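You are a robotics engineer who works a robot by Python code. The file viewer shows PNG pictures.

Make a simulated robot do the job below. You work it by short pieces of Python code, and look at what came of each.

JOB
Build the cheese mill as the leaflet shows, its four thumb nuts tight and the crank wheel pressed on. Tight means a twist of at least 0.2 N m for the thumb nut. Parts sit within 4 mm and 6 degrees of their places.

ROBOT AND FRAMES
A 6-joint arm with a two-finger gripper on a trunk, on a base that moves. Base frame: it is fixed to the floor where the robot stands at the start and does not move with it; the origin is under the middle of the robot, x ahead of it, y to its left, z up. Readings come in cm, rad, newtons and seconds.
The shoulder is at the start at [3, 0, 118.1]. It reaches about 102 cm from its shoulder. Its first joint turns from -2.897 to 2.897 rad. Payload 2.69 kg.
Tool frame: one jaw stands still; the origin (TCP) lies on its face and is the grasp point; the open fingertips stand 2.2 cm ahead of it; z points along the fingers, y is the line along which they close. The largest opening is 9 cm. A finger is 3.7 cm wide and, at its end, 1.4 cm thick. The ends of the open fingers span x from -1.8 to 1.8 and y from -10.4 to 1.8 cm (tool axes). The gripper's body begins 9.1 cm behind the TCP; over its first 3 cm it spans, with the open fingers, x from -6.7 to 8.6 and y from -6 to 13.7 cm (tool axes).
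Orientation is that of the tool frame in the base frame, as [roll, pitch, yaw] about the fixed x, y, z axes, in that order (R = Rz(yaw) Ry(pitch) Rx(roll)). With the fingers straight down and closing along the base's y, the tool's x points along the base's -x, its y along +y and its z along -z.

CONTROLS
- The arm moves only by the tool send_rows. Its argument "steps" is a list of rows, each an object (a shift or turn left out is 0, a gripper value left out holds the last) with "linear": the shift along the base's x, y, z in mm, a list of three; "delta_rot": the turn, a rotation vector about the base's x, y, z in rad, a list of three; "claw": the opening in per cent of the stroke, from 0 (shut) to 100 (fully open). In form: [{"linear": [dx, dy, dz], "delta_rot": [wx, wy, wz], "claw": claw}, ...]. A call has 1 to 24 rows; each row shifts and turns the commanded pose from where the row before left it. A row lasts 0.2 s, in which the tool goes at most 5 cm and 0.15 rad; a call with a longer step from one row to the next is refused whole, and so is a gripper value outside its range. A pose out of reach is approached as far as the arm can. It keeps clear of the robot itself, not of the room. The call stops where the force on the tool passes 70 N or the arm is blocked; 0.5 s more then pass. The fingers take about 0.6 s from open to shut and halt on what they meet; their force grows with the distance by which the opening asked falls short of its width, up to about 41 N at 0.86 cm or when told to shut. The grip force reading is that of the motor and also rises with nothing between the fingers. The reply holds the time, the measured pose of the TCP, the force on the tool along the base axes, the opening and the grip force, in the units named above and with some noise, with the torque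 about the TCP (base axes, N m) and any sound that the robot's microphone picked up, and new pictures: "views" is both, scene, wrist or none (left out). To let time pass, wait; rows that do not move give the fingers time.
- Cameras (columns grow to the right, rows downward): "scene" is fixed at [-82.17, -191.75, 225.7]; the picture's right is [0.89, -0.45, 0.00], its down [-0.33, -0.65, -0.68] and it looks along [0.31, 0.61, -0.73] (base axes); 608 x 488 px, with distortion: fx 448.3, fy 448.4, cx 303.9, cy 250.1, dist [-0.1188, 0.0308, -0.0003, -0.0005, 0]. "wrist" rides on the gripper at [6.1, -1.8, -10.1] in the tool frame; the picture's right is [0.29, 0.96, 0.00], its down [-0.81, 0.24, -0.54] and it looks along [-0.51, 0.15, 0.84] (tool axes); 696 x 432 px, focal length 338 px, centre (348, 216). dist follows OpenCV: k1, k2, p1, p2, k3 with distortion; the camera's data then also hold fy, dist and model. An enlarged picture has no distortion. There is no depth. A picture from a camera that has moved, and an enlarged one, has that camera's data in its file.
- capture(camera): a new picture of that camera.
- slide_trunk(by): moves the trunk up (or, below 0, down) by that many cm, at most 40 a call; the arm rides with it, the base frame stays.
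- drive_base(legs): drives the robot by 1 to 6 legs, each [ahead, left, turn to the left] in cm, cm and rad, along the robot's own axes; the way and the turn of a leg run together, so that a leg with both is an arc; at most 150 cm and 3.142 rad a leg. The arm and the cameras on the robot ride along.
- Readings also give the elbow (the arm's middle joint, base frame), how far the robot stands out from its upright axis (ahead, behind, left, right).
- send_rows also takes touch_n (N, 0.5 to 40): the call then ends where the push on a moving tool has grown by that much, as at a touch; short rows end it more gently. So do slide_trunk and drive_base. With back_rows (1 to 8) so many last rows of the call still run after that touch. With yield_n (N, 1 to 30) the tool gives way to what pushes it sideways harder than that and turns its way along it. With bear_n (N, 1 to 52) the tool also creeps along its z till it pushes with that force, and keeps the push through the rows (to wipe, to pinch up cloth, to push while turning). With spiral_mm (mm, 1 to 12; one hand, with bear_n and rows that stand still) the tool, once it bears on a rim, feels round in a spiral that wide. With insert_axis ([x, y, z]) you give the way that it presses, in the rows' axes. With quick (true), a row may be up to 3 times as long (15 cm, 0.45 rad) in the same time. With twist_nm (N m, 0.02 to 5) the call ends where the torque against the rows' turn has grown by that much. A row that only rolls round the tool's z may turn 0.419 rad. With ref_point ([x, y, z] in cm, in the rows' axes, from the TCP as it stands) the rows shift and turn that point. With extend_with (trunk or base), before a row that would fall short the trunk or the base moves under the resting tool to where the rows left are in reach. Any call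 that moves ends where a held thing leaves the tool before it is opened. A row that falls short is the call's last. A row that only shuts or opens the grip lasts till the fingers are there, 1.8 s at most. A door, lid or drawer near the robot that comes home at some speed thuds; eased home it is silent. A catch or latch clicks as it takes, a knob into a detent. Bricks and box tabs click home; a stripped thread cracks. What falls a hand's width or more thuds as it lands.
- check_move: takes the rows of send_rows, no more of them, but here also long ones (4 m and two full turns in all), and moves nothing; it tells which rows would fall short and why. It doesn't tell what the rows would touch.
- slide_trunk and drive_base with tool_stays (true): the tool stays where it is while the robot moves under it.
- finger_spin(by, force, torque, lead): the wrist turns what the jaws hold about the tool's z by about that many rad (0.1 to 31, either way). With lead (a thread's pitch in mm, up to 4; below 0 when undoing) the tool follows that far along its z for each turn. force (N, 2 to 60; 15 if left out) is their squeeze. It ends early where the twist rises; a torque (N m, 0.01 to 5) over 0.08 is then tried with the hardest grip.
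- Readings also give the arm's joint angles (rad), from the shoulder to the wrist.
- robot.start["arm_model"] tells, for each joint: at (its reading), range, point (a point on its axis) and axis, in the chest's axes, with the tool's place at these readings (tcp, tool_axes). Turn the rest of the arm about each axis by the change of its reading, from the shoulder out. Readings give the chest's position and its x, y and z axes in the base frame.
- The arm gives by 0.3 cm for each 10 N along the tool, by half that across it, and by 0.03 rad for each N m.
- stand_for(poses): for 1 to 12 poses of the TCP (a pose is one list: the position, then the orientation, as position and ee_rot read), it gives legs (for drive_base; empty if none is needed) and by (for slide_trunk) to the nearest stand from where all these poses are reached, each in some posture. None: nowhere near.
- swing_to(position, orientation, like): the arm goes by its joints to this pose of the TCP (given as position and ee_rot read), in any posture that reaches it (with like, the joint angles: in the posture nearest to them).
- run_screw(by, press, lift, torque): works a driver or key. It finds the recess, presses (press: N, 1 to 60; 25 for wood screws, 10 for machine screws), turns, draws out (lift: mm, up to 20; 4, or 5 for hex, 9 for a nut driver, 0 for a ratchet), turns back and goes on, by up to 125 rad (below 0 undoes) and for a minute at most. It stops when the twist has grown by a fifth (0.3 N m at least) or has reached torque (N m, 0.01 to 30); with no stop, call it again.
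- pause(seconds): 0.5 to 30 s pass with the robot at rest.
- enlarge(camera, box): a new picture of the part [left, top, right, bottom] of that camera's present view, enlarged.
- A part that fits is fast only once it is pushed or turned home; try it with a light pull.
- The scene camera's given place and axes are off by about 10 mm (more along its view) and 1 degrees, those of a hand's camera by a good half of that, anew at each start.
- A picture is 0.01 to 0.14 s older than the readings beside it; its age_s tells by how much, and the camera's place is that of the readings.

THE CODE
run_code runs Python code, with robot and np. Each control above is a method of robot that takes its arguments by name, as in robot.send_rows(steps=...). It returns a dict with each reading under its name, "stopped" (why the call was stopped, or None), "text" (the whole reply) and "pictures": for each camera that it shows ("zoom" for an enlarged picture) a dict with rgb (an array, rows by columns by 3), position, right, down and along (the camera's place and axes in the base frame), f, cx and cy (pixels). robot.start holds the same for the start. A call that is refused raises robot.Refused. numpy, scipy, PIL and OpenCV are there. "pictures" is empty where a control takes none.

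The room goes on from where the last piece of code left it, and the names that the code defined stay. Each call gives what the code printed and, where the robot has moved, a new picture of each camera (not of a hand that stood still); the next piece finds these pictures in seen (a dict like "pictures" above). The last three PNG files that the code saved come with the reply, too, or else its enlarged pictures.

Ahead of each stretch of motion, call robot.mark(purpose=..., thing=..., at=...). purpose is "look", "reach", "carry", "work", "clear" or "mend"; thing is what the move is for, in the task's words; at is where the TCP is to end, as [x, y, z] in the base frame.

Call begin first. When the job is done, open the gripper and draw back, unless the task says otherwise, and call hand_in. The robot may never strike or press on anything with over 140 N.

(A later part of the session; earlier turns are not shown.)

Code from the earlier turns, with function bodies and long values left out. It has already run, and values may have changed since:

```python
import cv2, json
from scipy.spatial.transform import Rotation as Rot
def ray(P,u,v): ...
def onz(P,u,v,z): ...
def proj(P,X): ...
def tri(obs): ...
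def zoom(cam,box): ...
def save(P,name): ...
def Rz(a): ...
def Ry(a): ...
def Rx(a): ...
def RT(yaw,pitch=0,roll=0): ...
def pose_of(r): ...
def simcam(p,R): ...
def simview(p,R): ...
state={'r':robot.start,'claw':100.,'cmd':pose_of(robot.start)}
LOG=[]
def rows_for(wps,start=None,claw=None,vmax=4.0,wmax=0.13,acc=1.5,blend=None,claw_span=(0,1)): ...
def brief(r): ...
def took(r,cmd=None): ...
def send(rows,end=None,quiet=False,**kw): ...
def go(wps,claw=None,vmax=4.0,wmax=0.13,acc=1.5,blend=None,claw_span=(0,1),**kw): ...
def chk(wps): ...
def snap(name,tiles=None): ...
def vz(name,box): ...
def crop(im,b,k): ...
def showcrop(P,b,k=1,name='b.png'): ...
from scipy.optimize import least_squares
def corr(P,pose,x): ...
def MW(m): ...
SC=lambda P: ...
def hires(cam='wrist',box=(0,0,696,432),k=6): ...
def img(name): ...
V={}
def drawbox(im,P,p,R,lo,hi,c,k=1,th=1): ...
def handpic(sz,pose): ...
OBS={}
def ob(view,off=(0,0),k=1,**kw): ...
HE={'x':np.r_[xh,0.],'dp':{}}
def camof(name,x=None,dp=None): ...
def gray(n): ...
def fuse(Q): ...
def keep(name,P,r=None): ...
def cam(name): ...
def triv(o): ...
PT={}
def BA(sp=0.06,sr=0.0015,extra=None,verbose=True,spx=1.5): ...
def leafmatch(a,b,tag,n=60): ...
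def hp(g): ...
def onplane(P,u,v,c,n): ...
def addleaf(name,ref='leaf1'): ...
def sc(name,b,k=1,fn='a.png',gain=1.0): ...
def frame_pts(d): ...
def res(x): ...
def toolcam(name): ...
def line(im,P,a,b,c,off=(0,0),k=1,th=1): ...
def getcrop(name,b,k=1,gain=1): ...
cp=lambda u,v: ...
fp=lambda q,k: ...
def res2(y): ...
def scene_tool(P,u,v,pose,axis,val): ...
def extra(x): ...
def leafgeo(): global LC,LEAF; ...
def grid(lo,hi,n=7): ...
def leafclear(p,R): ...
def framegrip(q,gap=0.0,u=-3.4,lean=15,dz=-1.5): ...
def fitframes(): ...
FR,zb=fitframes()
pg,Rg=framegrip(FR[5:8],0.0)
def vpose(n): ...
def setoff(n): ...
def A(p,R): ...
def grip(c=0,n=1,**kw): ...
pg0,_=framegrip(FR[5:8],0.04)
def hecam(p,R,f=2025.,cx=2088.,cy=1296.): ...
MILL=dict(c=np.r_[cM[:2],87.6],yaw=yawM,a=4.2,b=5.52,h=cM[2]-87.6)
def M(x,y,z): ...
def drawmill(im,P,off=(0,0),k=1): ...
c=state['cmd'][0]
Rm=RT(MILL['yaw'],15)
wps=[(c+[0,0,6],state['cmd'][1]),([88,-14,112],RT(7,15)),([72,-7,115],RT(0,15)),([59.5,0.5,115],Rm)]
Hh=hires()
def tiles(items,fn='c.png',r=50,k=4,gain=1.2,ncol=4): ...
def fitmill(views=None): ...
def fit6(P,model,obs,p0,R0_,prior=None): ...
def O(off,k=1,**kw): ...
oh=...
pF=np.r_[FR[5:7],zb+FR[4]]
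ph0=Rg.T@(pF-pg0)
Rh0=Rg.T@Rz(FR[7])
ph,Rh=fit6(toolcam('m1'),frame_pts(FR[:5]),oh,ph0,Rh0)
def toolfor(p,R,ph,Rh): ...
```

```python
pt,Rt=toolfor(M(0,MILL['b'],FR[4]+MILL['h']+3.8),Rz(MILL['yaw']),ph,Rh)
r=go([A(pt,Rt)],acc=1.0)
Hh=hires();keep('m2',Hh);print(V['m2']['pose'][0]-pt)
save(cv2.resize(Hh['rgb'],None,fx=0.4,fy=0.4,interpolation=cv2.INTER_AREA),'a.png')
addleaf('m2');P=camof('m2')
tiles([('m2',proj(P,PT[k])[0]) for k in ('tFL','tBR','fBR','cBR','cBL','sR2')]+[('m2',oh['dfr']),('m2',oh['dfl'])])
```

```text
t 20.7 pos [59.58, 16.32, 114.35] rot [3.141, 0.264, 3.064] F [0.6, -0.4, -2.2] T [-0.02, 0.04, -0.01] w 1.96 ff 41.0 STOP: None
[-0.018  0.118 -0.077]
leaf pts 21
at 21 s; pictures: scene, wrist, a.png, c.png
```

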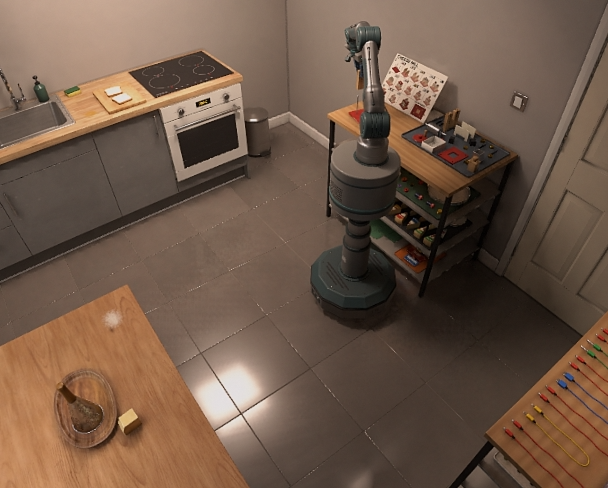

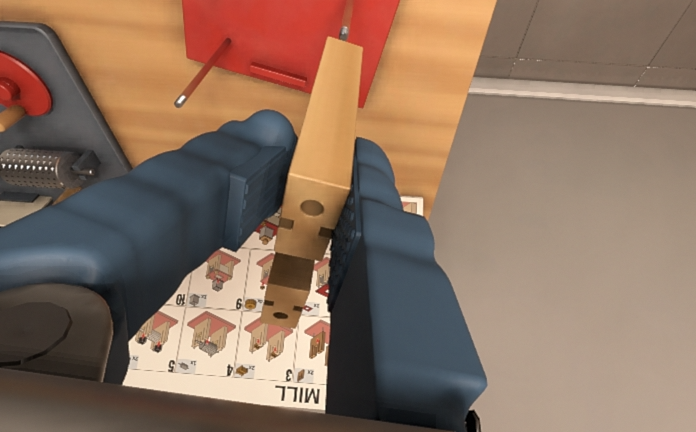

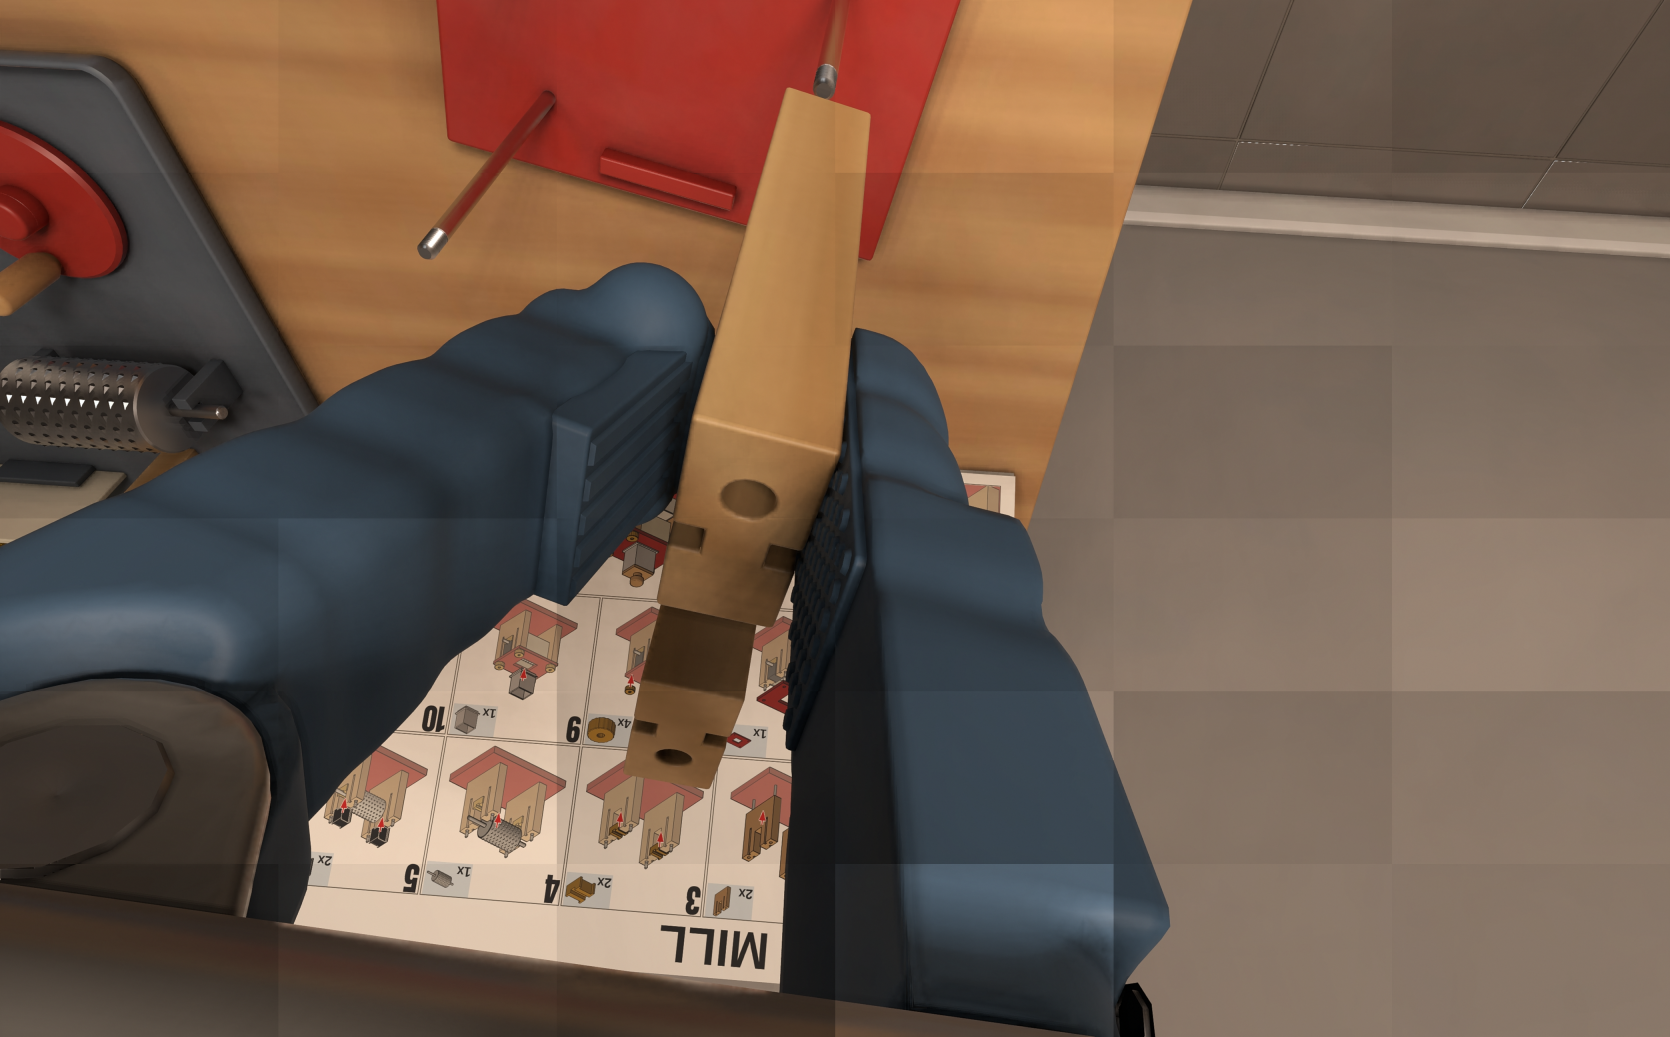

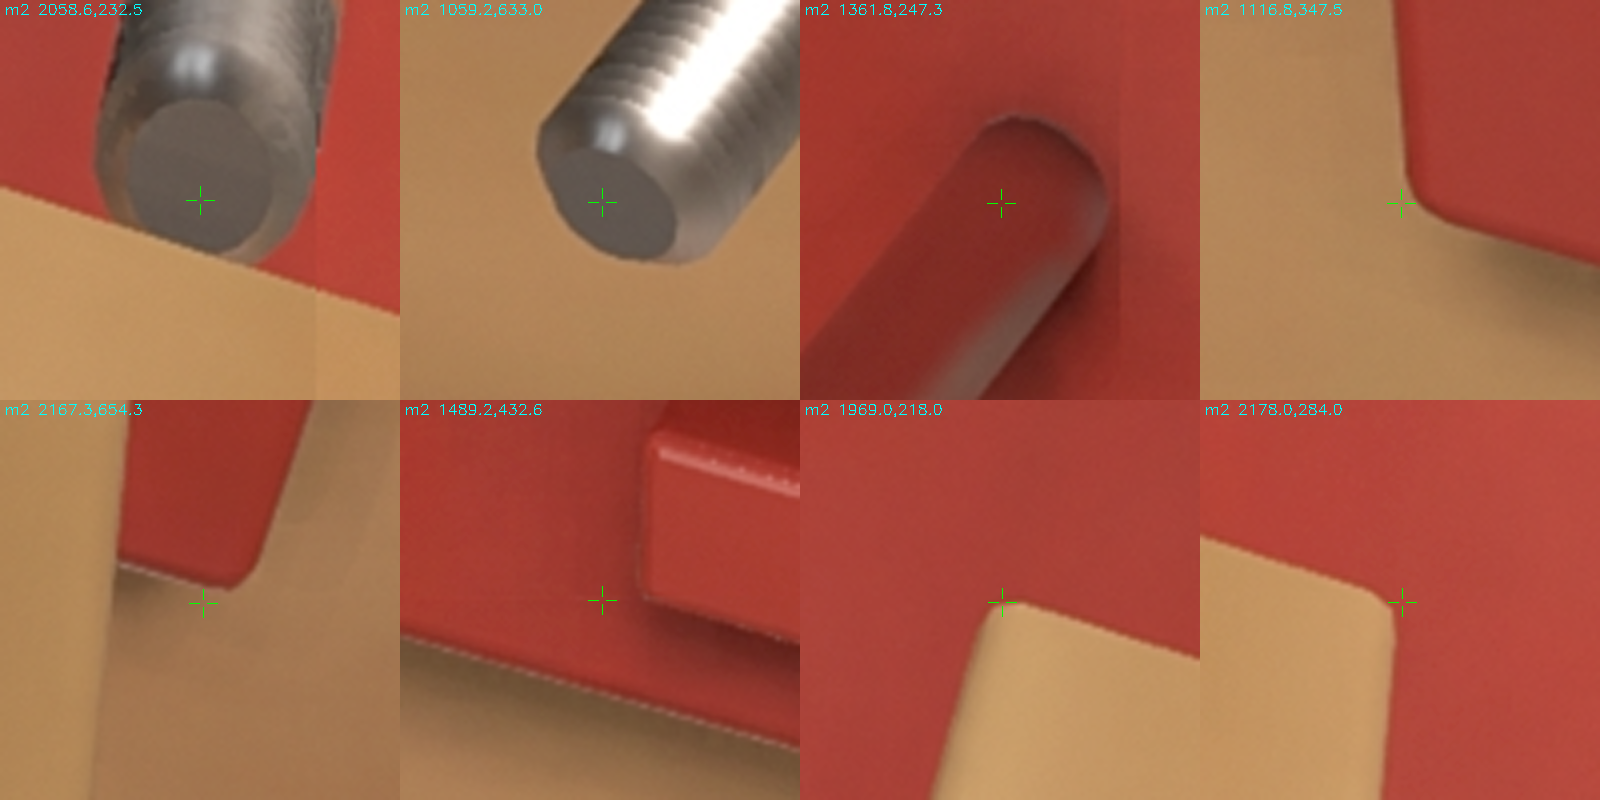

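```python
ob('m2',tFL=(2058.6,226.7),tBR=(1061.7,633.7),fBR=(1371.5,242),cBR=(1119.5,349.7),cBL=(2177.8,651),sR2=(1498.7,431.8))
BA(extra=extra,verbose=False);fitmill();print(HE['x'],HE['dp']['m2'])
oh['dfr']=np.array([1966,215.7]);oh['dfl']=np.array([2177,283.])
ph,Rh=fit6(toolcam('m1'),frame_pts(FR[:5]),oh,ph0,Rh0)
def inM(X): return Rz(MILL['yaw']).T@(np.array(X)-MILL['c'])
def held(n,ph,Rh):
    p,R=vpose(n);return p+R@ph,R@Rh
pf,Rf=held('m2',ph,Rh)
for sx in (-1,1): print('hole bottom',inM(pf+Rf@[sx*FR[3],0,-FR[4]]),'top',inM(pf+Rf@[sx*FR[3],0,0]))
for k in ('tFL','tBL','tFR','tBR'): print(k,inM(PT[k]))
setoff('m2');save(np.zeros((8,8,3),np.uint8),'a.png')
```

```text
mill [62.665  9.663 87.73  -4.331  4.192  5.504 12.859] 0.6300086679825116
[-0.011 -0.005  0.014  0.237  0.363 -1.131 -0.   ] [ 0.005 -0.044 -0.002 -0.    -0.001 -0.001]
fit 0.9219193670301872 2.7966601780399287
hole bottom [-4.159  5.584 16.579] top [-4.225  5.553 27.939]
hole bottom [ 4.244  5.554 16.628] top [ 4.178  5.523 27.987]
tFL [-4.196  5.498 12.863]
tBL [ 4.254  5.552 12.822]
tFR [-4.152 -5.485 12.756]
tBR [ 4.183 -5.506 12.858]
cmd-actual [0.102 0.133 0.13 ] [-0.     0.002 -0.005]
at 21 s; pictures: a.png
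```

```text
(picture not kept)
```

```python
def fpose(sy,zbot,dx=0,dy=0): return A(*toolfor(M(dx,sy*MILL['b']+dy,FR[4]+zbot),Rz(MILL['yaw']),ph,Rh))
r=go([fpose(1,MILL['h']+0.7,0.02,0.02),fpose(1,MILL['h']-1.5,0.02,0.02)],vmax=0.6,acc=0.4,touch_n=5)
print(r['text'])
```

```text
t 23.6 pos [59.58, 16.29, 109.69] rot [-3.14, 0.258, 3.063] F [-1.7, 0.2, -1.4] T [0.06, 0.1, 0.01] w 1.96 ff 41.0 STOP: stopped in row 10: the force on the tool changed by as much as was asked; the commanded pose now lies on the row's line, as far along as the tool got
time: 23.6
position: [59.58, 16.29, 109.69]
ee_rot: [-3.14, 0.258, 3.063]
force: [-1.7, 0.2, -1.4]
ft_torque: [0.06, 0.1, 0.01]
grip_width: 1.96
finger_force: 41.0
joint angles: [-1.189, 0.695, 0.0, 1.36, -0.29, 1.026, 1.414]
elbow: [40.49, -16.1, 146.94]
joints allow a turn about the tool's z of: [1.571, -4.363]
trunk travel left (down, up): [-25.0, 29.0]
robot x, y, heading: [26.57, -42.99, 0.003]
stands out: [38.8, 27.0, 74.2, 27.0]
chest position: [26.93, -42.62, 118.16]
chest axes: [[1.0, 0.0034, -0.0015], [-0.0034, 1.0, -0.0031], [0.0015, 0.0031, 1.0]]
stopped in row 10: the force on the tool changed by as much as was asked; the commanded pose now lies on the row's line, as far along as the tool got
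at 24 s; pictures: scene, wrist
```

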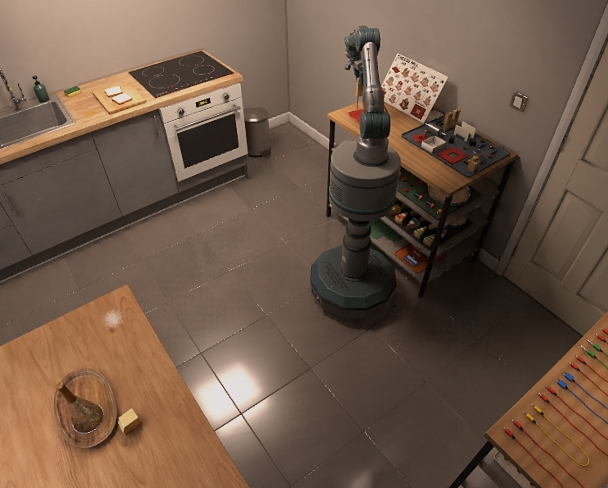

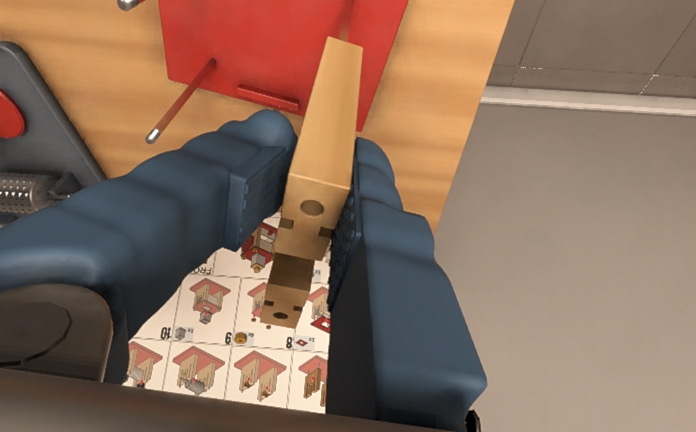

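```python
Hh=hires(box=(116,0,464,360));keep('m3',Hh)
def track(a,b,pts,win=41):
    """track pixels (full-picture coordinates) from view a to view b"""
    oa=np.array([2088-V[a]['cx'],1296-V[a]['cy']]);ob_=np.array([2088-V[b]['cx'],1296-V[b]['cy']]);out=[]
    ga,gb=gray(a),gray(b);h=win//2;S=25
    for q in pts:
        x,y=np.round(q-oa).astype(int);X,Y=np.round(q-ob_).astype(int)
        e=lambda g:cv2.magnitude(cv2.Sobel(cv2.GaussianBlur(g,(0,0),1.2),cv2.CV_32F,1,0),cv2.Sobel(cv2.GaussianBlur(g,(0,0),1.2),cv2.CV_32F,0,1))**0.5
        m=cv2.matchTemplate(e(gb[Y-h-S:Y+h+S+1,X-h-S:X+h+S+1]),e(ga[y-h:y+h+1,x-h:x+h+1]),cv2.TM_CCOEFF_NORMED);j,i=np.unravel_index(m.argmax(),m.shape);out.append((i-S,j-S,round(float(m.max()),2)))
    return np.array(out)
print(track('m2','m3',[oh[k] for k in ('dfr','dfl','fr','hf','hb')],101))
pf,Rf=held('m3',ph,Rh);print(inM(pf+Rf@[0,0,-FR[4]]),MILL['h'])
save(cv2.resize(Hh['rgb'][:900],None,fx=0.6,fy=0.6,interpolation=cv2.INTER_AREA),'a.png')
```

```text
[[0.   1.   0.84]
 [0.   0.   0.82]
 [0.   0.   0.94]
 [0.   0.   0.86]
 [0.   1.   0.91]]
[-0.044  5.537 11.929] 12.858707901364742
at 24 s; pictures: a.png
```

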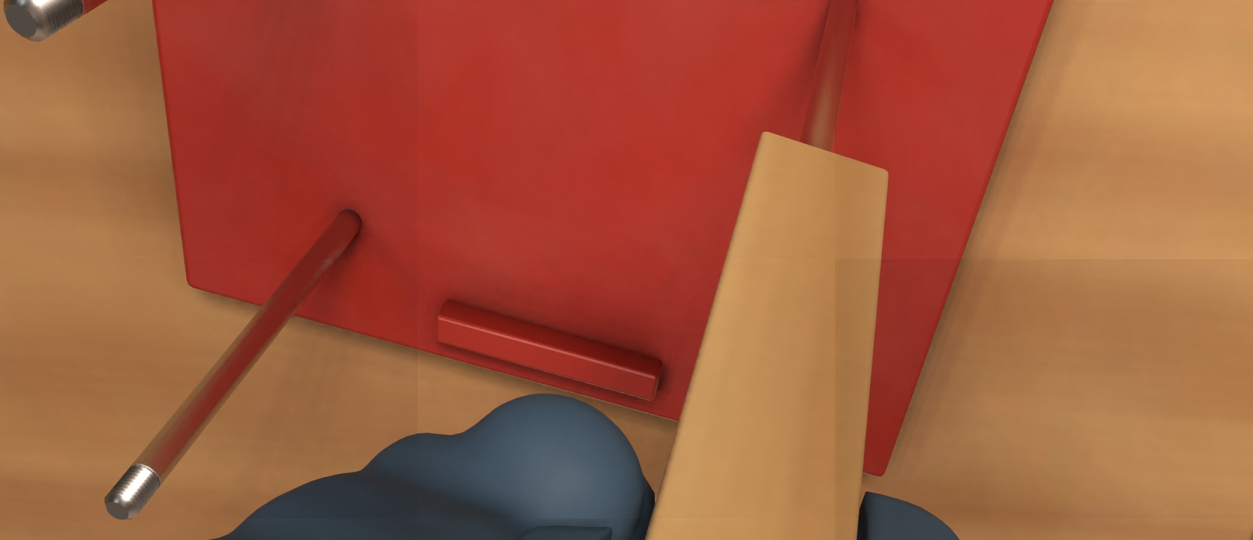

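```python
import re
def send(rows,end=None,quiet=False,**kw):
    c,C=state['cmd'];c=np.array(c,float)
    for i in range(0,len(rows),24):
        ch=rows[i:i+24];r=robot.send_rows(steps=ch,**kw)
        pts=[c];Rs_=[C]
        for w in ch:
            pts.append(pts[-1]+np.array(w.get('linear',[0,0,0]))/10);Rs_.append(Rot.from_rotvec(w.get('delta_rot',[0,0,0])).as_matrix()@Rs_[-1])
            if 'claw' in w: state['claw']=w['claw']
        c,C=pts[-1],Rs_[-1]
        if r['stopped']:
            m=np.array(r['position'])+state['off'][0];best=None
            for j in range(len(ch)):
                d=pts[j+1]-pts[j];t=np.clip((m-pts[j])@d/(d@d+1e-9),0,1);q=pts[j]+t*d;e=np.linalg.norm(q-m)
                if best is None or e<best[0]: best=(e,q,Rs_[j+1] if t>.5 else Rs_[j])
            c,C=best[1:];break
    state['r']=r;LOG.append({k:v for k,v in r.items() if k!='pictures'});state['cmd']=(c,C)
    if not quiet: brief(r)
    return r
state['cmd']=fpose(1,11.93,0.02,0.02)
r=go([fpose(1,-0.4,0.02,0.02)],vmax=0.8,acc=0.4,touch_n=9)
print(r['text'])
```

```text
t 24.8 pos [59.58, 16.25, 109.69] rot [-3.14, 0.258, 3.063] F [-0.2, 0.1, -0.5] T [0.09, 0.11, 0.0] w 1.96 ff 40.5 STOP: stopped in row 3: the force on the tool changed by as much as was asked; the commanded pose now lies on the row's line, as far along as the tool got
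time: 24.8
position: [59.58, 16.25, 109.69]
ee_rot: [-3.14, 0.258, 3.063]
force: [-0.2, 0.1, -0.5]
ft_torque: [0.09, 0.11, 0.0]
grip_width: 1.96
finger_force: 40.5
joint angles: [-1.189, 0.693, 0.0, 1.36, -0.29, 1.026, 1.414]
elbow: [40.49, -16.1, 146.94]
joints allow a turn about the tool's z of: [1.571, -4.363]
trunk travel left (down, up): [-25.0, 29.0]
robot x, y, heading: [26.58, -42.99, 0.003]
stands out: [38.8, 27.0, 74.1, 27.0]
chest position: [26.94, -42.63, 118.16]
chest axes: [[1.0, 0.0034, -0.0016], [-0.0034, 1.0, -0.003], [0.0016, 0.003, 1.0]]
stopped in row 3: the force on the tool changed by as much as was asked; the commanded pose now lies on the row's line, as far along as the tool got
at 25 s; pictures: scene, wrist
```

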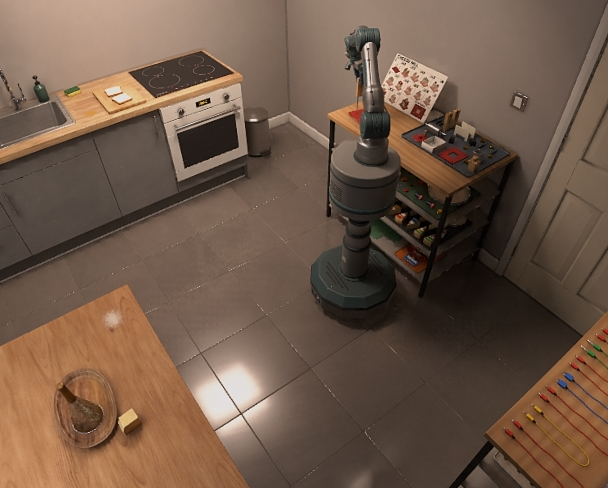

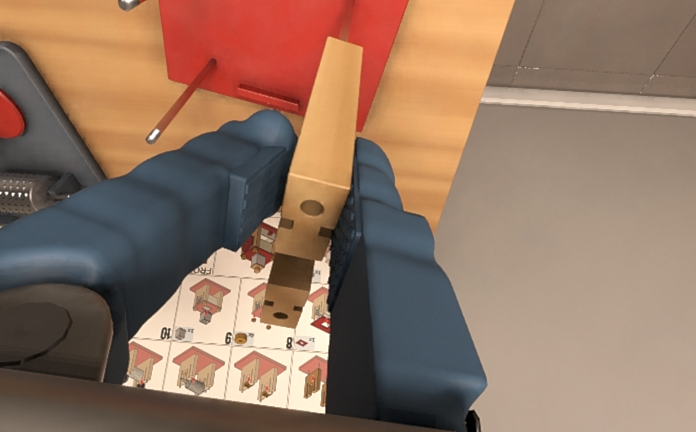

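```python
Hh=hires(box=(0,0,464,360));keep('m4',Hh)
print(track('m2','m4',[oh[k] for k in ('dfr','dfl','fr','hf','hb')],101))
P=camof('m4')
tiles([('m4',proj(P,PT[k])[0]) for k in ('tFR','tBR','fBR','cBR','cBL','sR2','sL2')],r=60,k=3)
sc('m4',(1850,0,2300,400),3,'a.png',1.2)
```

```text
[[1.   1.   0.84]
 [1.   1.   0.82]
 [0.   0.   0.93]
 [0.   0.   0.87]
 [0.   1.   0.92]]
at 25 s; pictures: c.png, a.png
```

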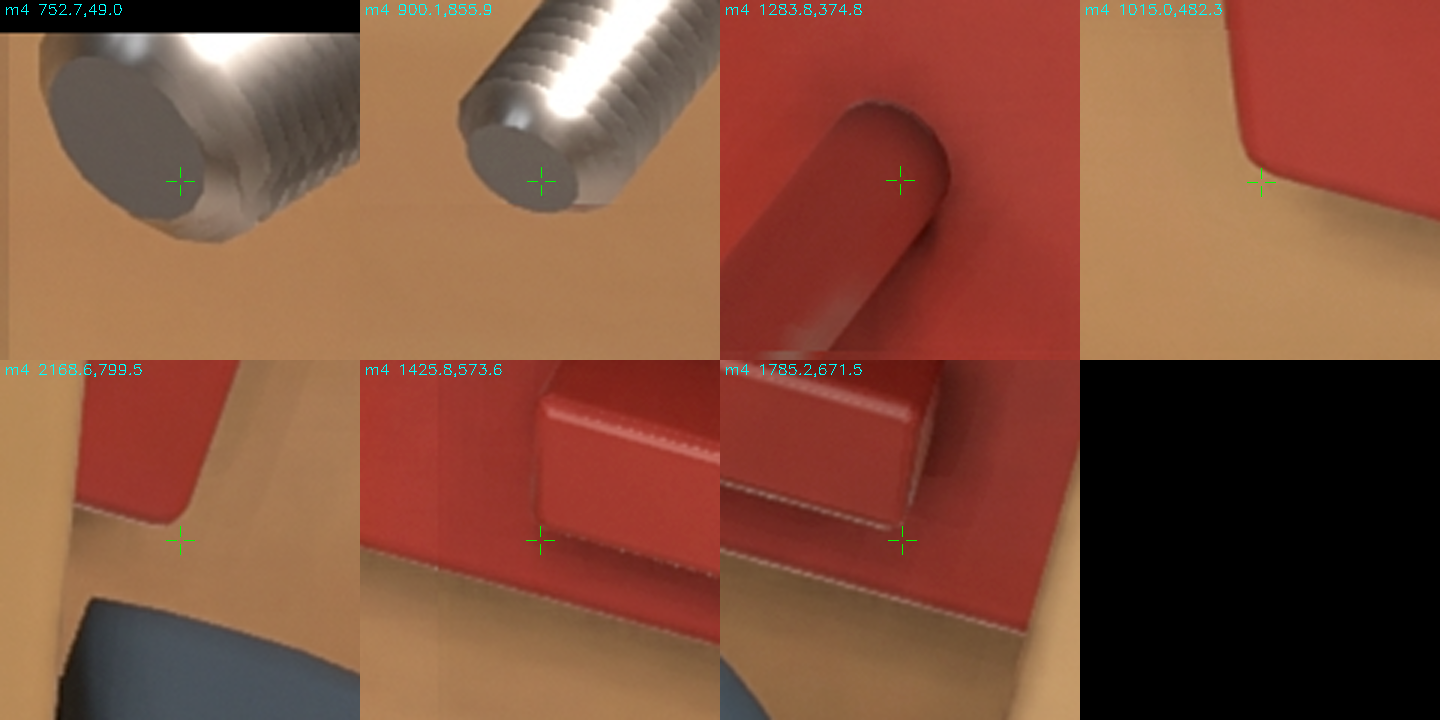

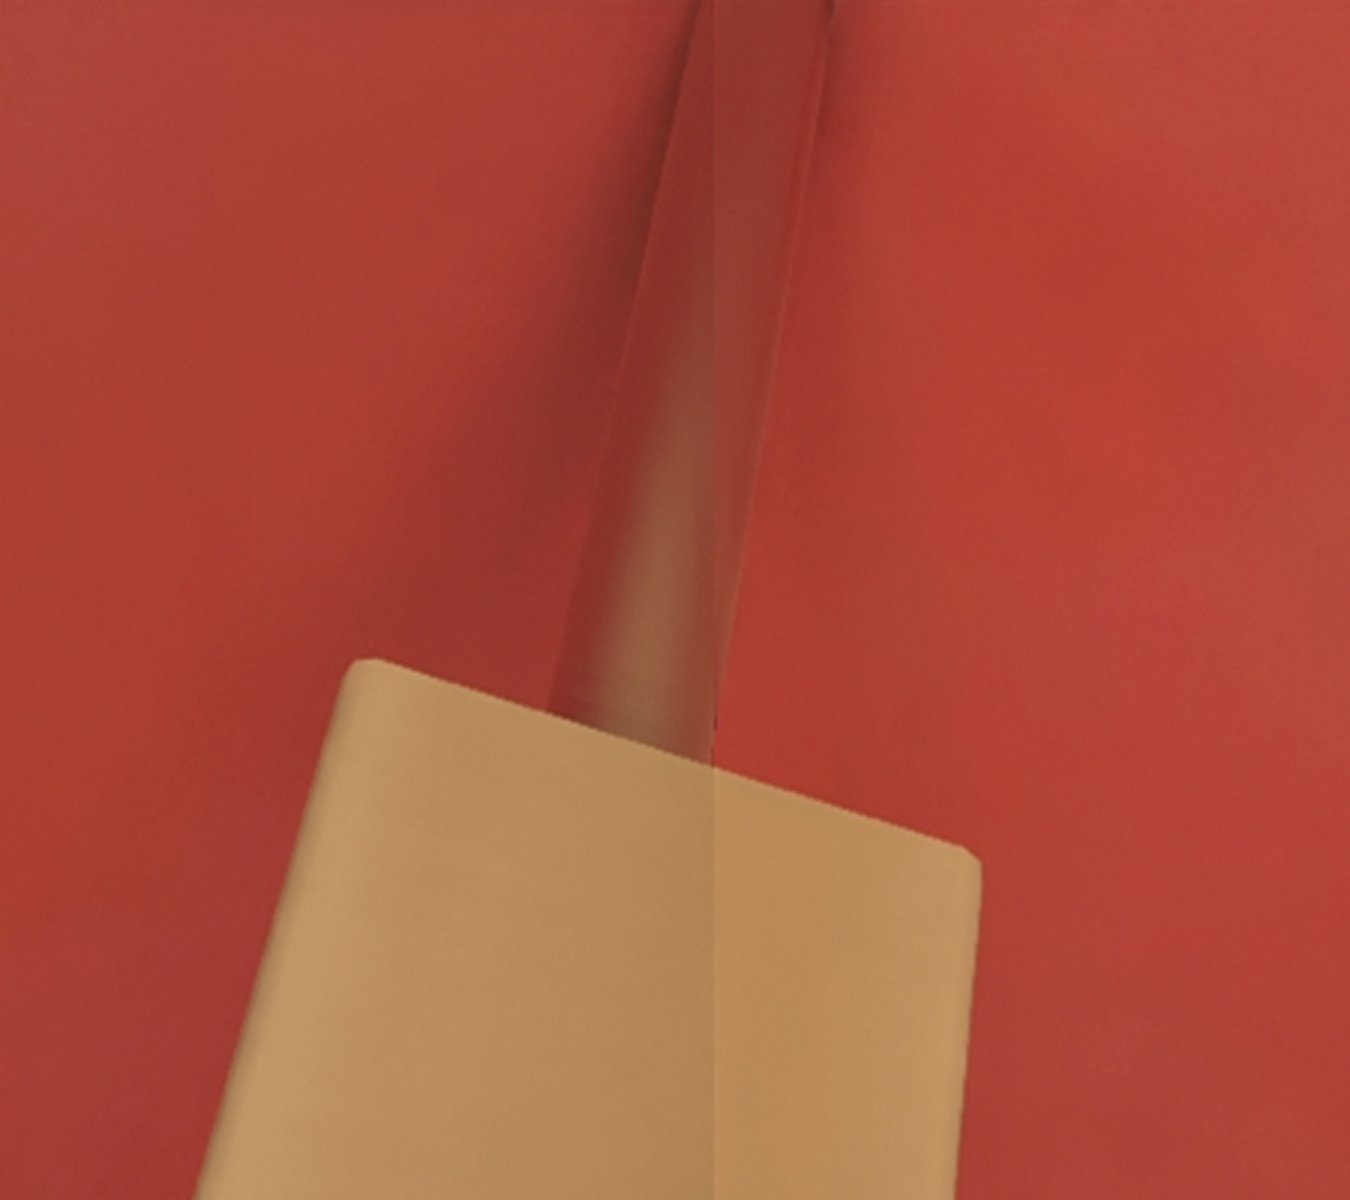

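```python
def tob(view,names,clicks,r=50,k=4,ncol=4,P=None):
    """observations from clicks on the last tiles picture (tiles centred on projections)"""
    P=P or camof(view)
    for i,(n,c) in enumerate(zip(names,clicks)):
        if c is None: continue
        uv=proj(P,PT[n])[0];x,y=int(round(uv[0]))-r,int(round(uv[1]))-r
        OBS[n][view]=(x+(c[0]%(2*r*k)+.5)/k-.5,y+(c[1]%(2*r*k)+.5)/k-.5)
tob('m4',('tFR','tBR','fBR','cBR','cBL','sR2','sL2'),[(127,138),(522,169),(893,160),(1248,168),(177,526),(535,526),(903,530)],60,3)
BA(extra=extra,verbose=False);fitmill();print(HE['x'],HE['dp']['m4'])
ph,Rh=fit6(toolcam('m1'),frame_pts(FR[:5]),oh,ph0,Rh0)
pf,Rf=held('m4',ph,Rh)
for sx in (-1,1): print('hole bottom',inM(pf+Rf@[sx*FR[3],0,-FR[4]]),'top',inM(pf+Rf@[sx*FR[3],0,0]))
for k in ('tFL','tBL','tFR','tBR'): print(k,inM(PT[k]))
o,d=ray(camof('m4'),1850+630/3,738/3);oM=inM(o);dM=Rz(MILL['yaw']).T@d;print('rod seen at',oM+dM*(-MILL['a']-oM[0])/dM[0])
setoff('m4');save(np.zeros((8,8,3),np.uint8),'a.png')
```

```text
mill [62.642  9.669 87.716 -4.322  4.192  5.501 12.872] 0.6950378637961475
[-0.011 -0.005  0.014  0.235  0.365 -1.109 -0.001] [ 0.057  0.016 -0.022  0.    -0.     0.   ]
fit 0.9217568259866648 2.8034125100741676
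hole bottom [-4.153  5.54  11.917] top [-4.123  5.503 23.277]
hole bottom [ 4.25   5.514 11.895] top [ 4.28   5.478 23.254]
tFL [-4.198  5.491 12.885]
tBL [ 4.229  5.528 12.865]
tFR [-4.184 -5.51  12.846]
tBR [ 4.188 -5.505 12.88 ]
rod seen at [-4.192  5.507  8.61 ]
cmd-actual [0.076 0.157 0.138] [-0.003 -0.    -0.001]
at 25 s; pictures: a.png
```

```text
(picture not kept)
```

```python
robot.mark(purpose='work',thing='side frame',at=list(fpose(1,0)[0]))
r=robot.send_rows(steps=[{'linear':[0,0,0]}]*3,bear_n=6,spiral_mm=2,insert_axis=[0,0,-1]);took(r);print(r['text'])
```

```text
time: 35.2
position: [59.42, 16.42, 101.58]
ee_rot: [-3.123, 0.285, 3.071]
force: [-0.6, -0.8, -1.9]
mean force: [-0.39, 0.35, 0.09]
ft_torque: [-0.03, 0.01, 0.01]
grip_width: 1.96
finger_force: 40.8
joint angles: [-1.204, 0.792, 0.0, 1.412, -0.361, 0.901, 1.503]
elbow: [41.0, -13.52, 143.72]
joints allow a turn about the tool's z of: [1.396, -4.363]
the tool went since the first touch: [-0.2, 0.11, -8.02]
trunk travel left (down, up): [-25.0, 29.0]
robot x, y, heading: [26.58, -42.99, 0.003]
stands out: [38.2, 27.0, 74.4, 27.0]
chest position: [26.96, -42.6, 118.17]
chest axes: [[1.0, 0.0034, -0.0018], [-0.0034, 1.0, -0.0033], [0.0018, 0.0033, 1.0]]
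at 35 s; pictures: scene, wrist
```

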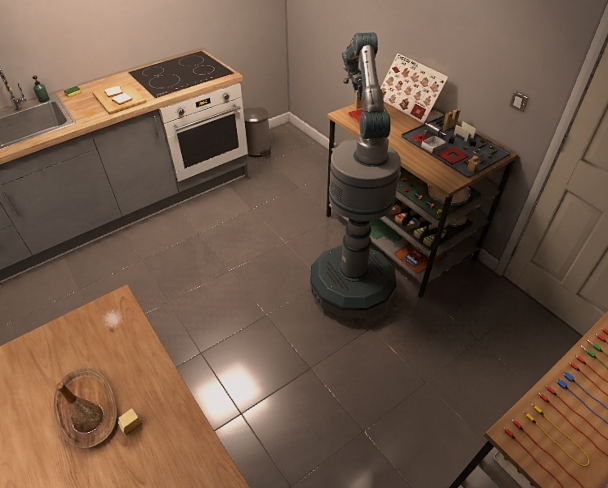

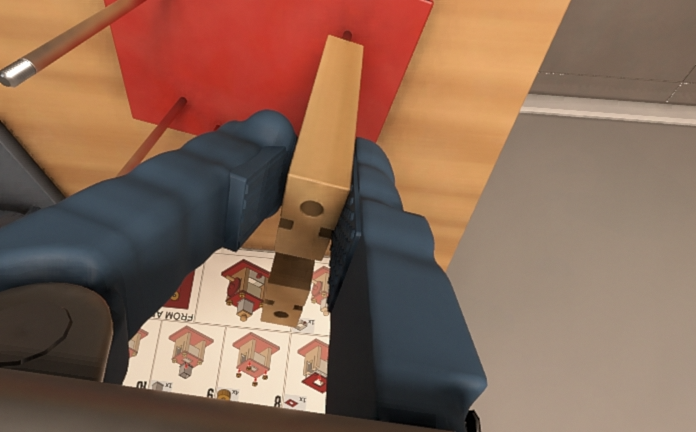

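```python
Hh=hires(box=(0,0,464,360));keep('m5',Hh)
tk=track('m2','m5',[oh[k] for k in oh],81);print(dict(zip(oh,tk.tolist())))
P=camof('m5')
tiles([('m5',proj(P,PT[k])[0]) for k in ('tFR','fBR','cBR','cFL','fFL')],r=60,k=3)
oh5={k:oh[k]+t[:2] for k,t in zip(oh,tk) if t[2]>0.6}
ph5,Rh5=fit6(toolcam('m5'),frame_pts(FR[:5]),oh5,ph,Rh);print(ph5-ph,np.degrees(Rot.from_matrix(Rh5@Rh.T).as_rotvec()))
pf,Rf=held('m5',ph5,Rh5)
for sx in (-1,1): print('hole bottom',inM(pf+Rf@[sx*FR[3],0,-FR[4]]),'top',inM(pf+Rf@[sx*FR[3],0,0]))
```

```text
{'fr': [-2.0, 5.0, 0.92], 'fl': [-1.0, 4.0, 0.84], 'nfr': [1.0, -2.0, 0.45], 'nfl': [0.0, 0.0, 0.44], 'nbr': [1.0, 0.0, 0.43], 'nbl': [1.0, -3.0, 0.46], 'br': [4.0, -7.0, 0.23], 'bl': [10.0, -25.0, 0.16], 'hf': [-2.0, 3.0, 0.54], 'hb': [2.0, -6.0, 0.92], 'dfr': [3.0, -8.0, 0.87], 'dfl': [4.0, -8.0, 0.85]}
fit 0.49642059776425074 1.3722543608760134
[-0.009 -0.001  0.029] [-0.067  0.501  0.007]
hole bottom [-4.153  5.461  3.824] top [-4.337  5.616 15.181]
hole bottom [4.249 5.457 3.959] top [ 4.066  5.612 15.316]
at 35 s; pictures: c.png
```

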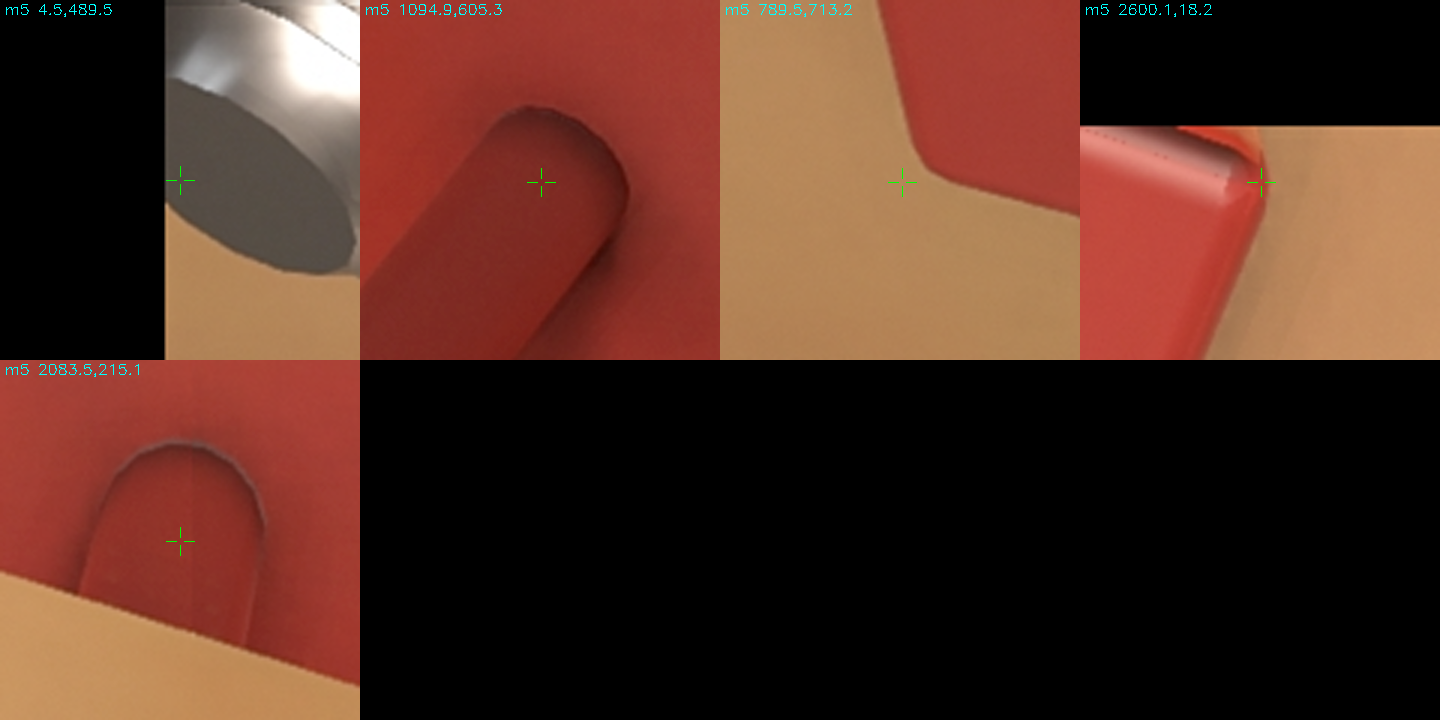

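```python
ph,Rh=ph5,Rh5;state['cmd']=A(*vpose('m5'))
r=go([fpose(1,2.0),fpose(1,-0.4)],vmax=0.6,acc=0.4,touch_n=7)
print(r['text']);p,R=pose_of(r);print(inM(p+R@ph+R@Rh@[0,0,-FR[4]]))
```

```text
t 37.8 pos [59.47, 16.18, 97.73] rot [-3.129, 0.272, 3.069] F [0.0, 0.7, -0.8] T [0.0, 0.1, 0.0] w 1.96 ff 41.0 STOP: stopped in row 9: the force on the tool changed by as much as was asked; the commanded pose now lies on the row's line, as far along as the tool got
time: 37.8
position: [59.47, 16.18, 97.73]
ee_rot: [-3.129, 0.272, 3.069]
force: [0.0, 0.7, -0.8]
ft_torque: [0.0, 0.1, 0.0]
grip_width: 1.96
finger_force: 41.0
joint angles: [-1.196, 0.845, 0.0, 1.429, -0.361, 0.829, 1.515]
elbow: [41.94, -12.58, 141.97]
joints allow a turn about the tool's z of: [1.396, -4.538]
trunk travel left (down, up): [-25.0, 29.0]
robot x, y, heading: [26.58, -42.99, 0.003]
stands out: [38.5, 27.0, 74.2, 27.0]
chest position: [26.96, -42.59, 118.17]
chest axes: [[1.0, 0.0034, -0.0017], [-0.0034, 1.0, -0.0033], [0.0017, 0.0033, 1.0]]
stopped in row 9: the force on the tool changed by as much as was asked; the commanded pose now lies on the row's line, as far along as the tool got
[-0.088  5.335  0.054]
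at 38 s; pictures: scene, wrist
```

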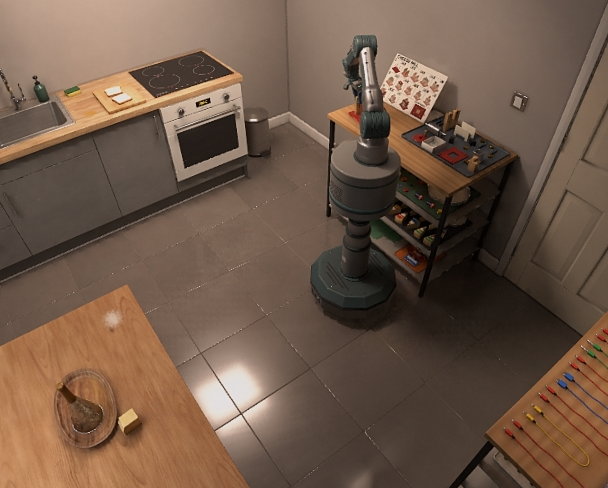

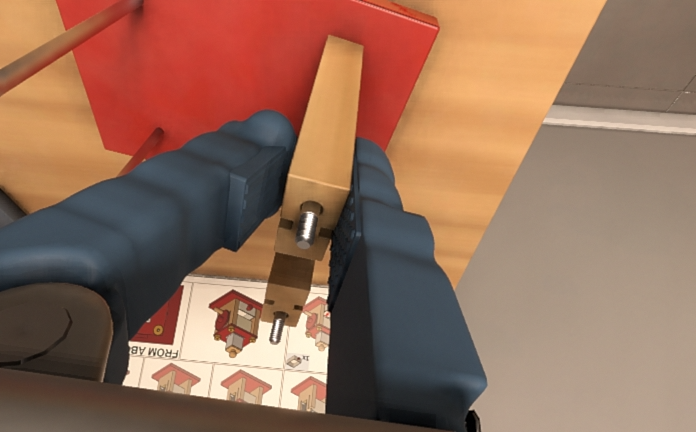

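```python
Hh=hires(box=(116,0,464,360));keep('m6',Hh)
robot.mark(purpose='clear',thing='side frame',at=list(state['cmd'][0]+[-1,0,8]))
r=grip(36)
c,C=state['cmd'];pg,Rg=framegrip(FR[8:],0.35);pre=pg-Rg[:,2]*5.0
r=go([(c+C[:,1]*0.3+[0,0,1.0],C),(c+C[:,1]*0.3+[0,0,8],C)],vmax=3,acc=1.2,blend=0.8)
robot.mark(purpose='reach',thing='side frame',at=list(pg))
state['off']=(np.array([0.1,0.128,0.044]),Rot.from_rotvec([-0.001,-0.001,0.002]).as_matrix())
r=go([([72,0,109],RT(2,15)),A(pre-Rg[:,2]*5+[-3,0,0],Rg),A(pre,Rg)],claw=36)
Hh=hires(box=(0,0,696,288));keep('f4',Hh);print(V['f4']['pose'][0]-pre)
save(cv2.resize(Hh['rgb'],None,fx=0.4,fy=0.4,interpolation=cv2.INTER_AREA),'a.png')
sc('m6',(850,1000,1450,2150),1,'b.png',1.2)
```

```text
t 38.5 pos [59.47, 16.19, 97.71] rot [-3.127, 0.27, 3.069] F [-0.3, 0.0, 0.1] T [-0.02, -0.02, 0.03] w 3.22 ff 0.3 STOP: None
t 39.8 pos [59.48, 16.63, 105.8] rot [-3.129, 0.27, 3.069] F [-0.1, -0.7, -0.5] T [0.04, 0.0, 0.02] w 3.22 ff 0.1 STOP: None
t 43.7 pos [95.75, -21.39, 101.25] rot [-3.141, 0.261, -2.982] F [-0.5, 0.6, 0.0] T [0.03, 0.0, -0.01] w 3.22 ff 0.1 STOP: None
[-0.077  0.024 -0.063]
at 44 s; pictures: scene, wrist, a.png, b.png
```

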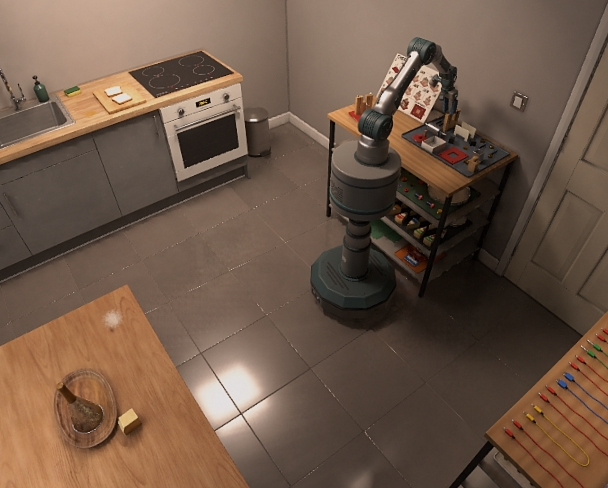

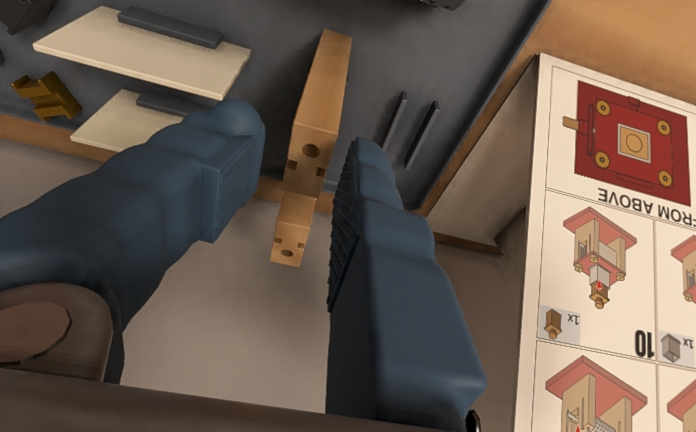

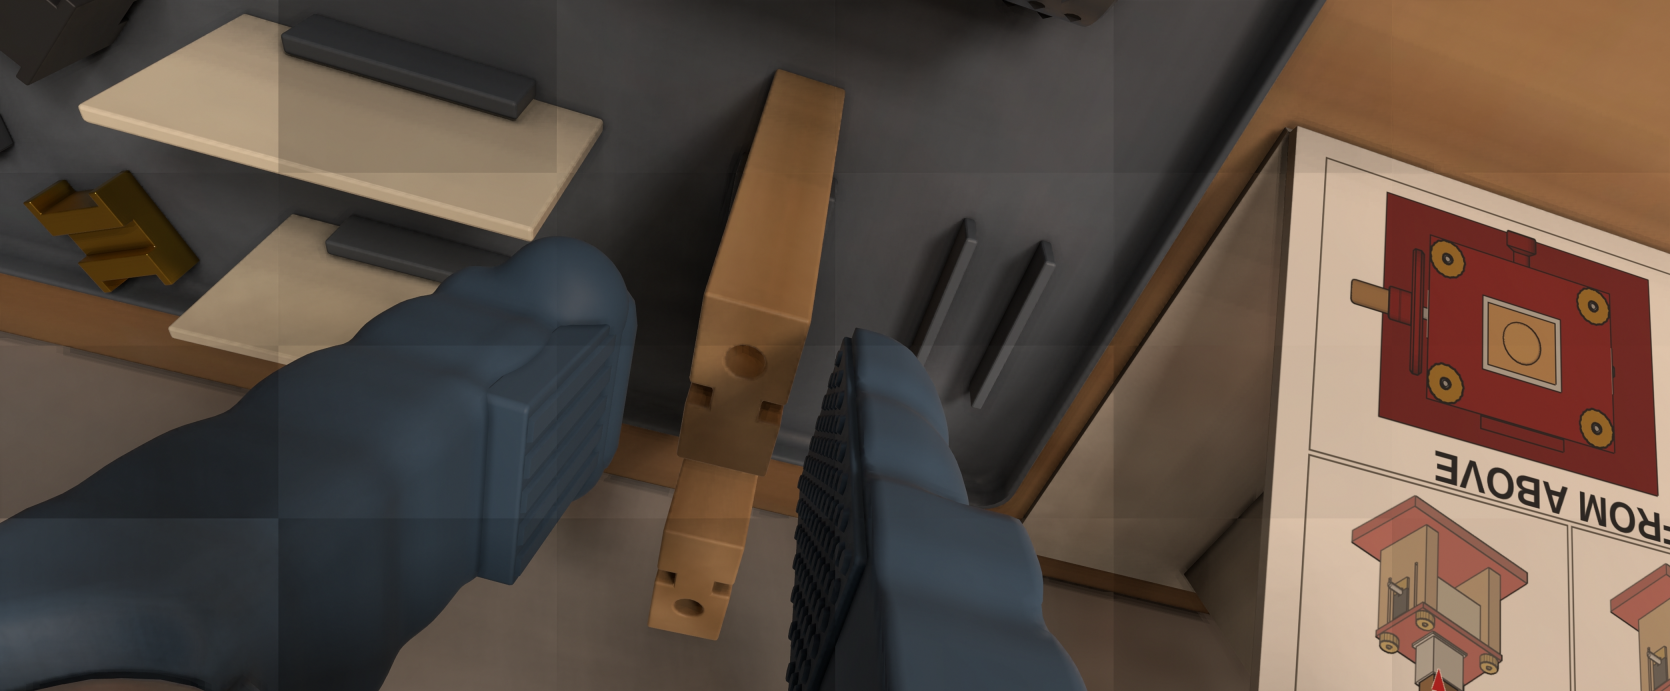

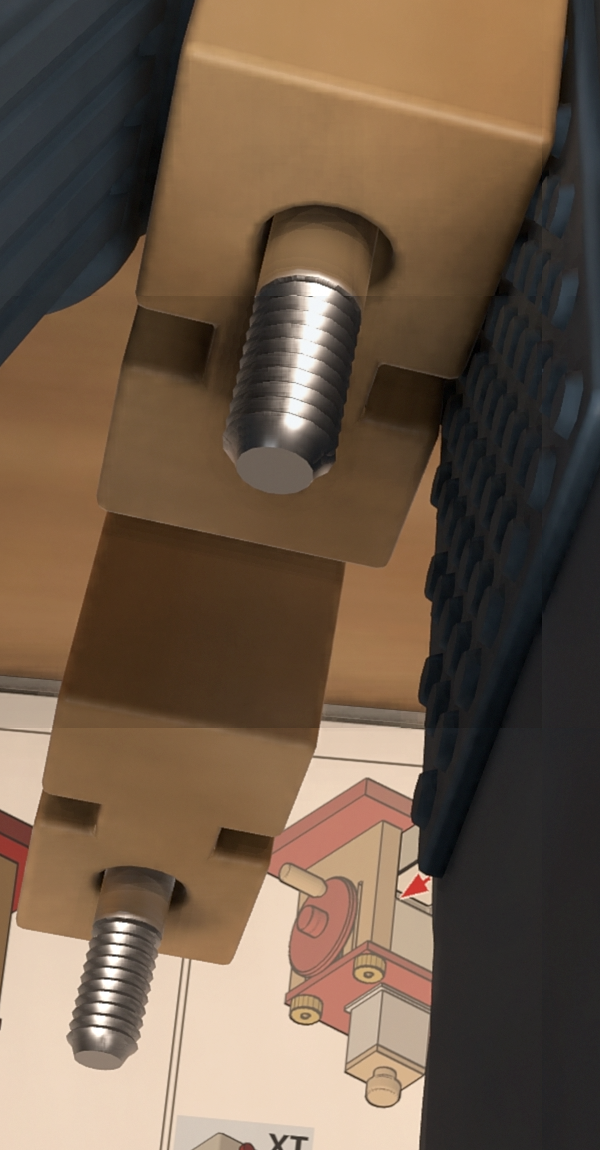

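```python
addleaf('f4');addleaf('m6');addleaf('m4')
ob('m6',(850,1000),tFL=(275,470),tBL=(98,1060))
ob('f4',k=0.4,Bfr=(706,292),Bfl=(809,322),Bhf=(746,361),Bdfl=(846,91))
BA(extra=extra);fitmill();FR,zb=fitframes();print(FR,zb);setoff('f4')
pg1,Rg=framegrip(FR[8:],0.3);pg0,_=framegrip(FR[8:],-0.04)
p4,R4=vpose('f4');print(R4.T@(PT['Bfl']-p4),R4.T@(pg0-p4))
save(np.zeros((8,8,3),np.uint8),'a.png')
```

```text
leaf pts 11
leaf pts 6
leaf pts 15
HE rot deg [-0.603 -0.309  0.74 ] +- [0.065 0.074 0.058] t [ 0.258  0.351 -1.167] +- [0.075 0.094 0.161] f -0.0002624367160204006
leaf1 68 med 0.08 [-0.05  -0.001 -0.044] [-0.77   0.964  1.539] []
tray2 59 med 0.08 [-0.034 -0.021 -0.054] [-0.927  0.244  0.804] []
tray1 39 med 0.17 [ 0.031  0.006 -0.042] [-0.841 -0.34  -1.14 ] []
f1 59 med 0.19 [-0.016  0.032  0.047] [ 0.215 -1.025 -0.269] []
m1 27 med 0.28 [ 0.029 -0.019 -0.013] [0.423 1.217 0.624] [('han', np.float64(5.1))]
m2 27 med 0.10 [-0.011 -0.073 -0.008] [-0.318 -0.744 -0.682] []
f2 39 med 0.19 [ 0.034  0.034 -0.012] [ 0.364 -0.078 -0.197] []
m4 22 med 0.17 [ 0.03   0.01  -0.016] [ 0.019 -0.795  0.779] []
f4 15 med 0.17 [-0.032 -0.007  0.014] [-0.751  0.638  0.357] []
m6 8 med 0.10 [0.018 0.06  0.029] [-0.015 -0.513  0.432] []
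wc 6 med 0.97 [ 0.002 -0.022  0.099] [ 1.376 -0.421 -2.735] []
wa 12 med 0.90 [ 0.002 -0.022  0.099] [ 1.376 -0.421 -2.735] [('pA2', np.float64(3.7))]
extra [ 0.79  -1.067  0.635]
mill [62.613  9.622 87.737 -4.302  4.198  5.497 12.895] 0.6980247551612501
0.9509526827651953
[ 10.948   1.949   2.569   4.219  11.322  99.617 -14.949   9.497 100.755 -21.832   9.319] 86.45376291255441
cmd-actual [0.209 0.111 0.093] [ 0.    -0.001  0.006]
[ 1.366 -0.365  3.292] [-0.193 -0.338  5.136]
at 44 s; pictures: a.png
```

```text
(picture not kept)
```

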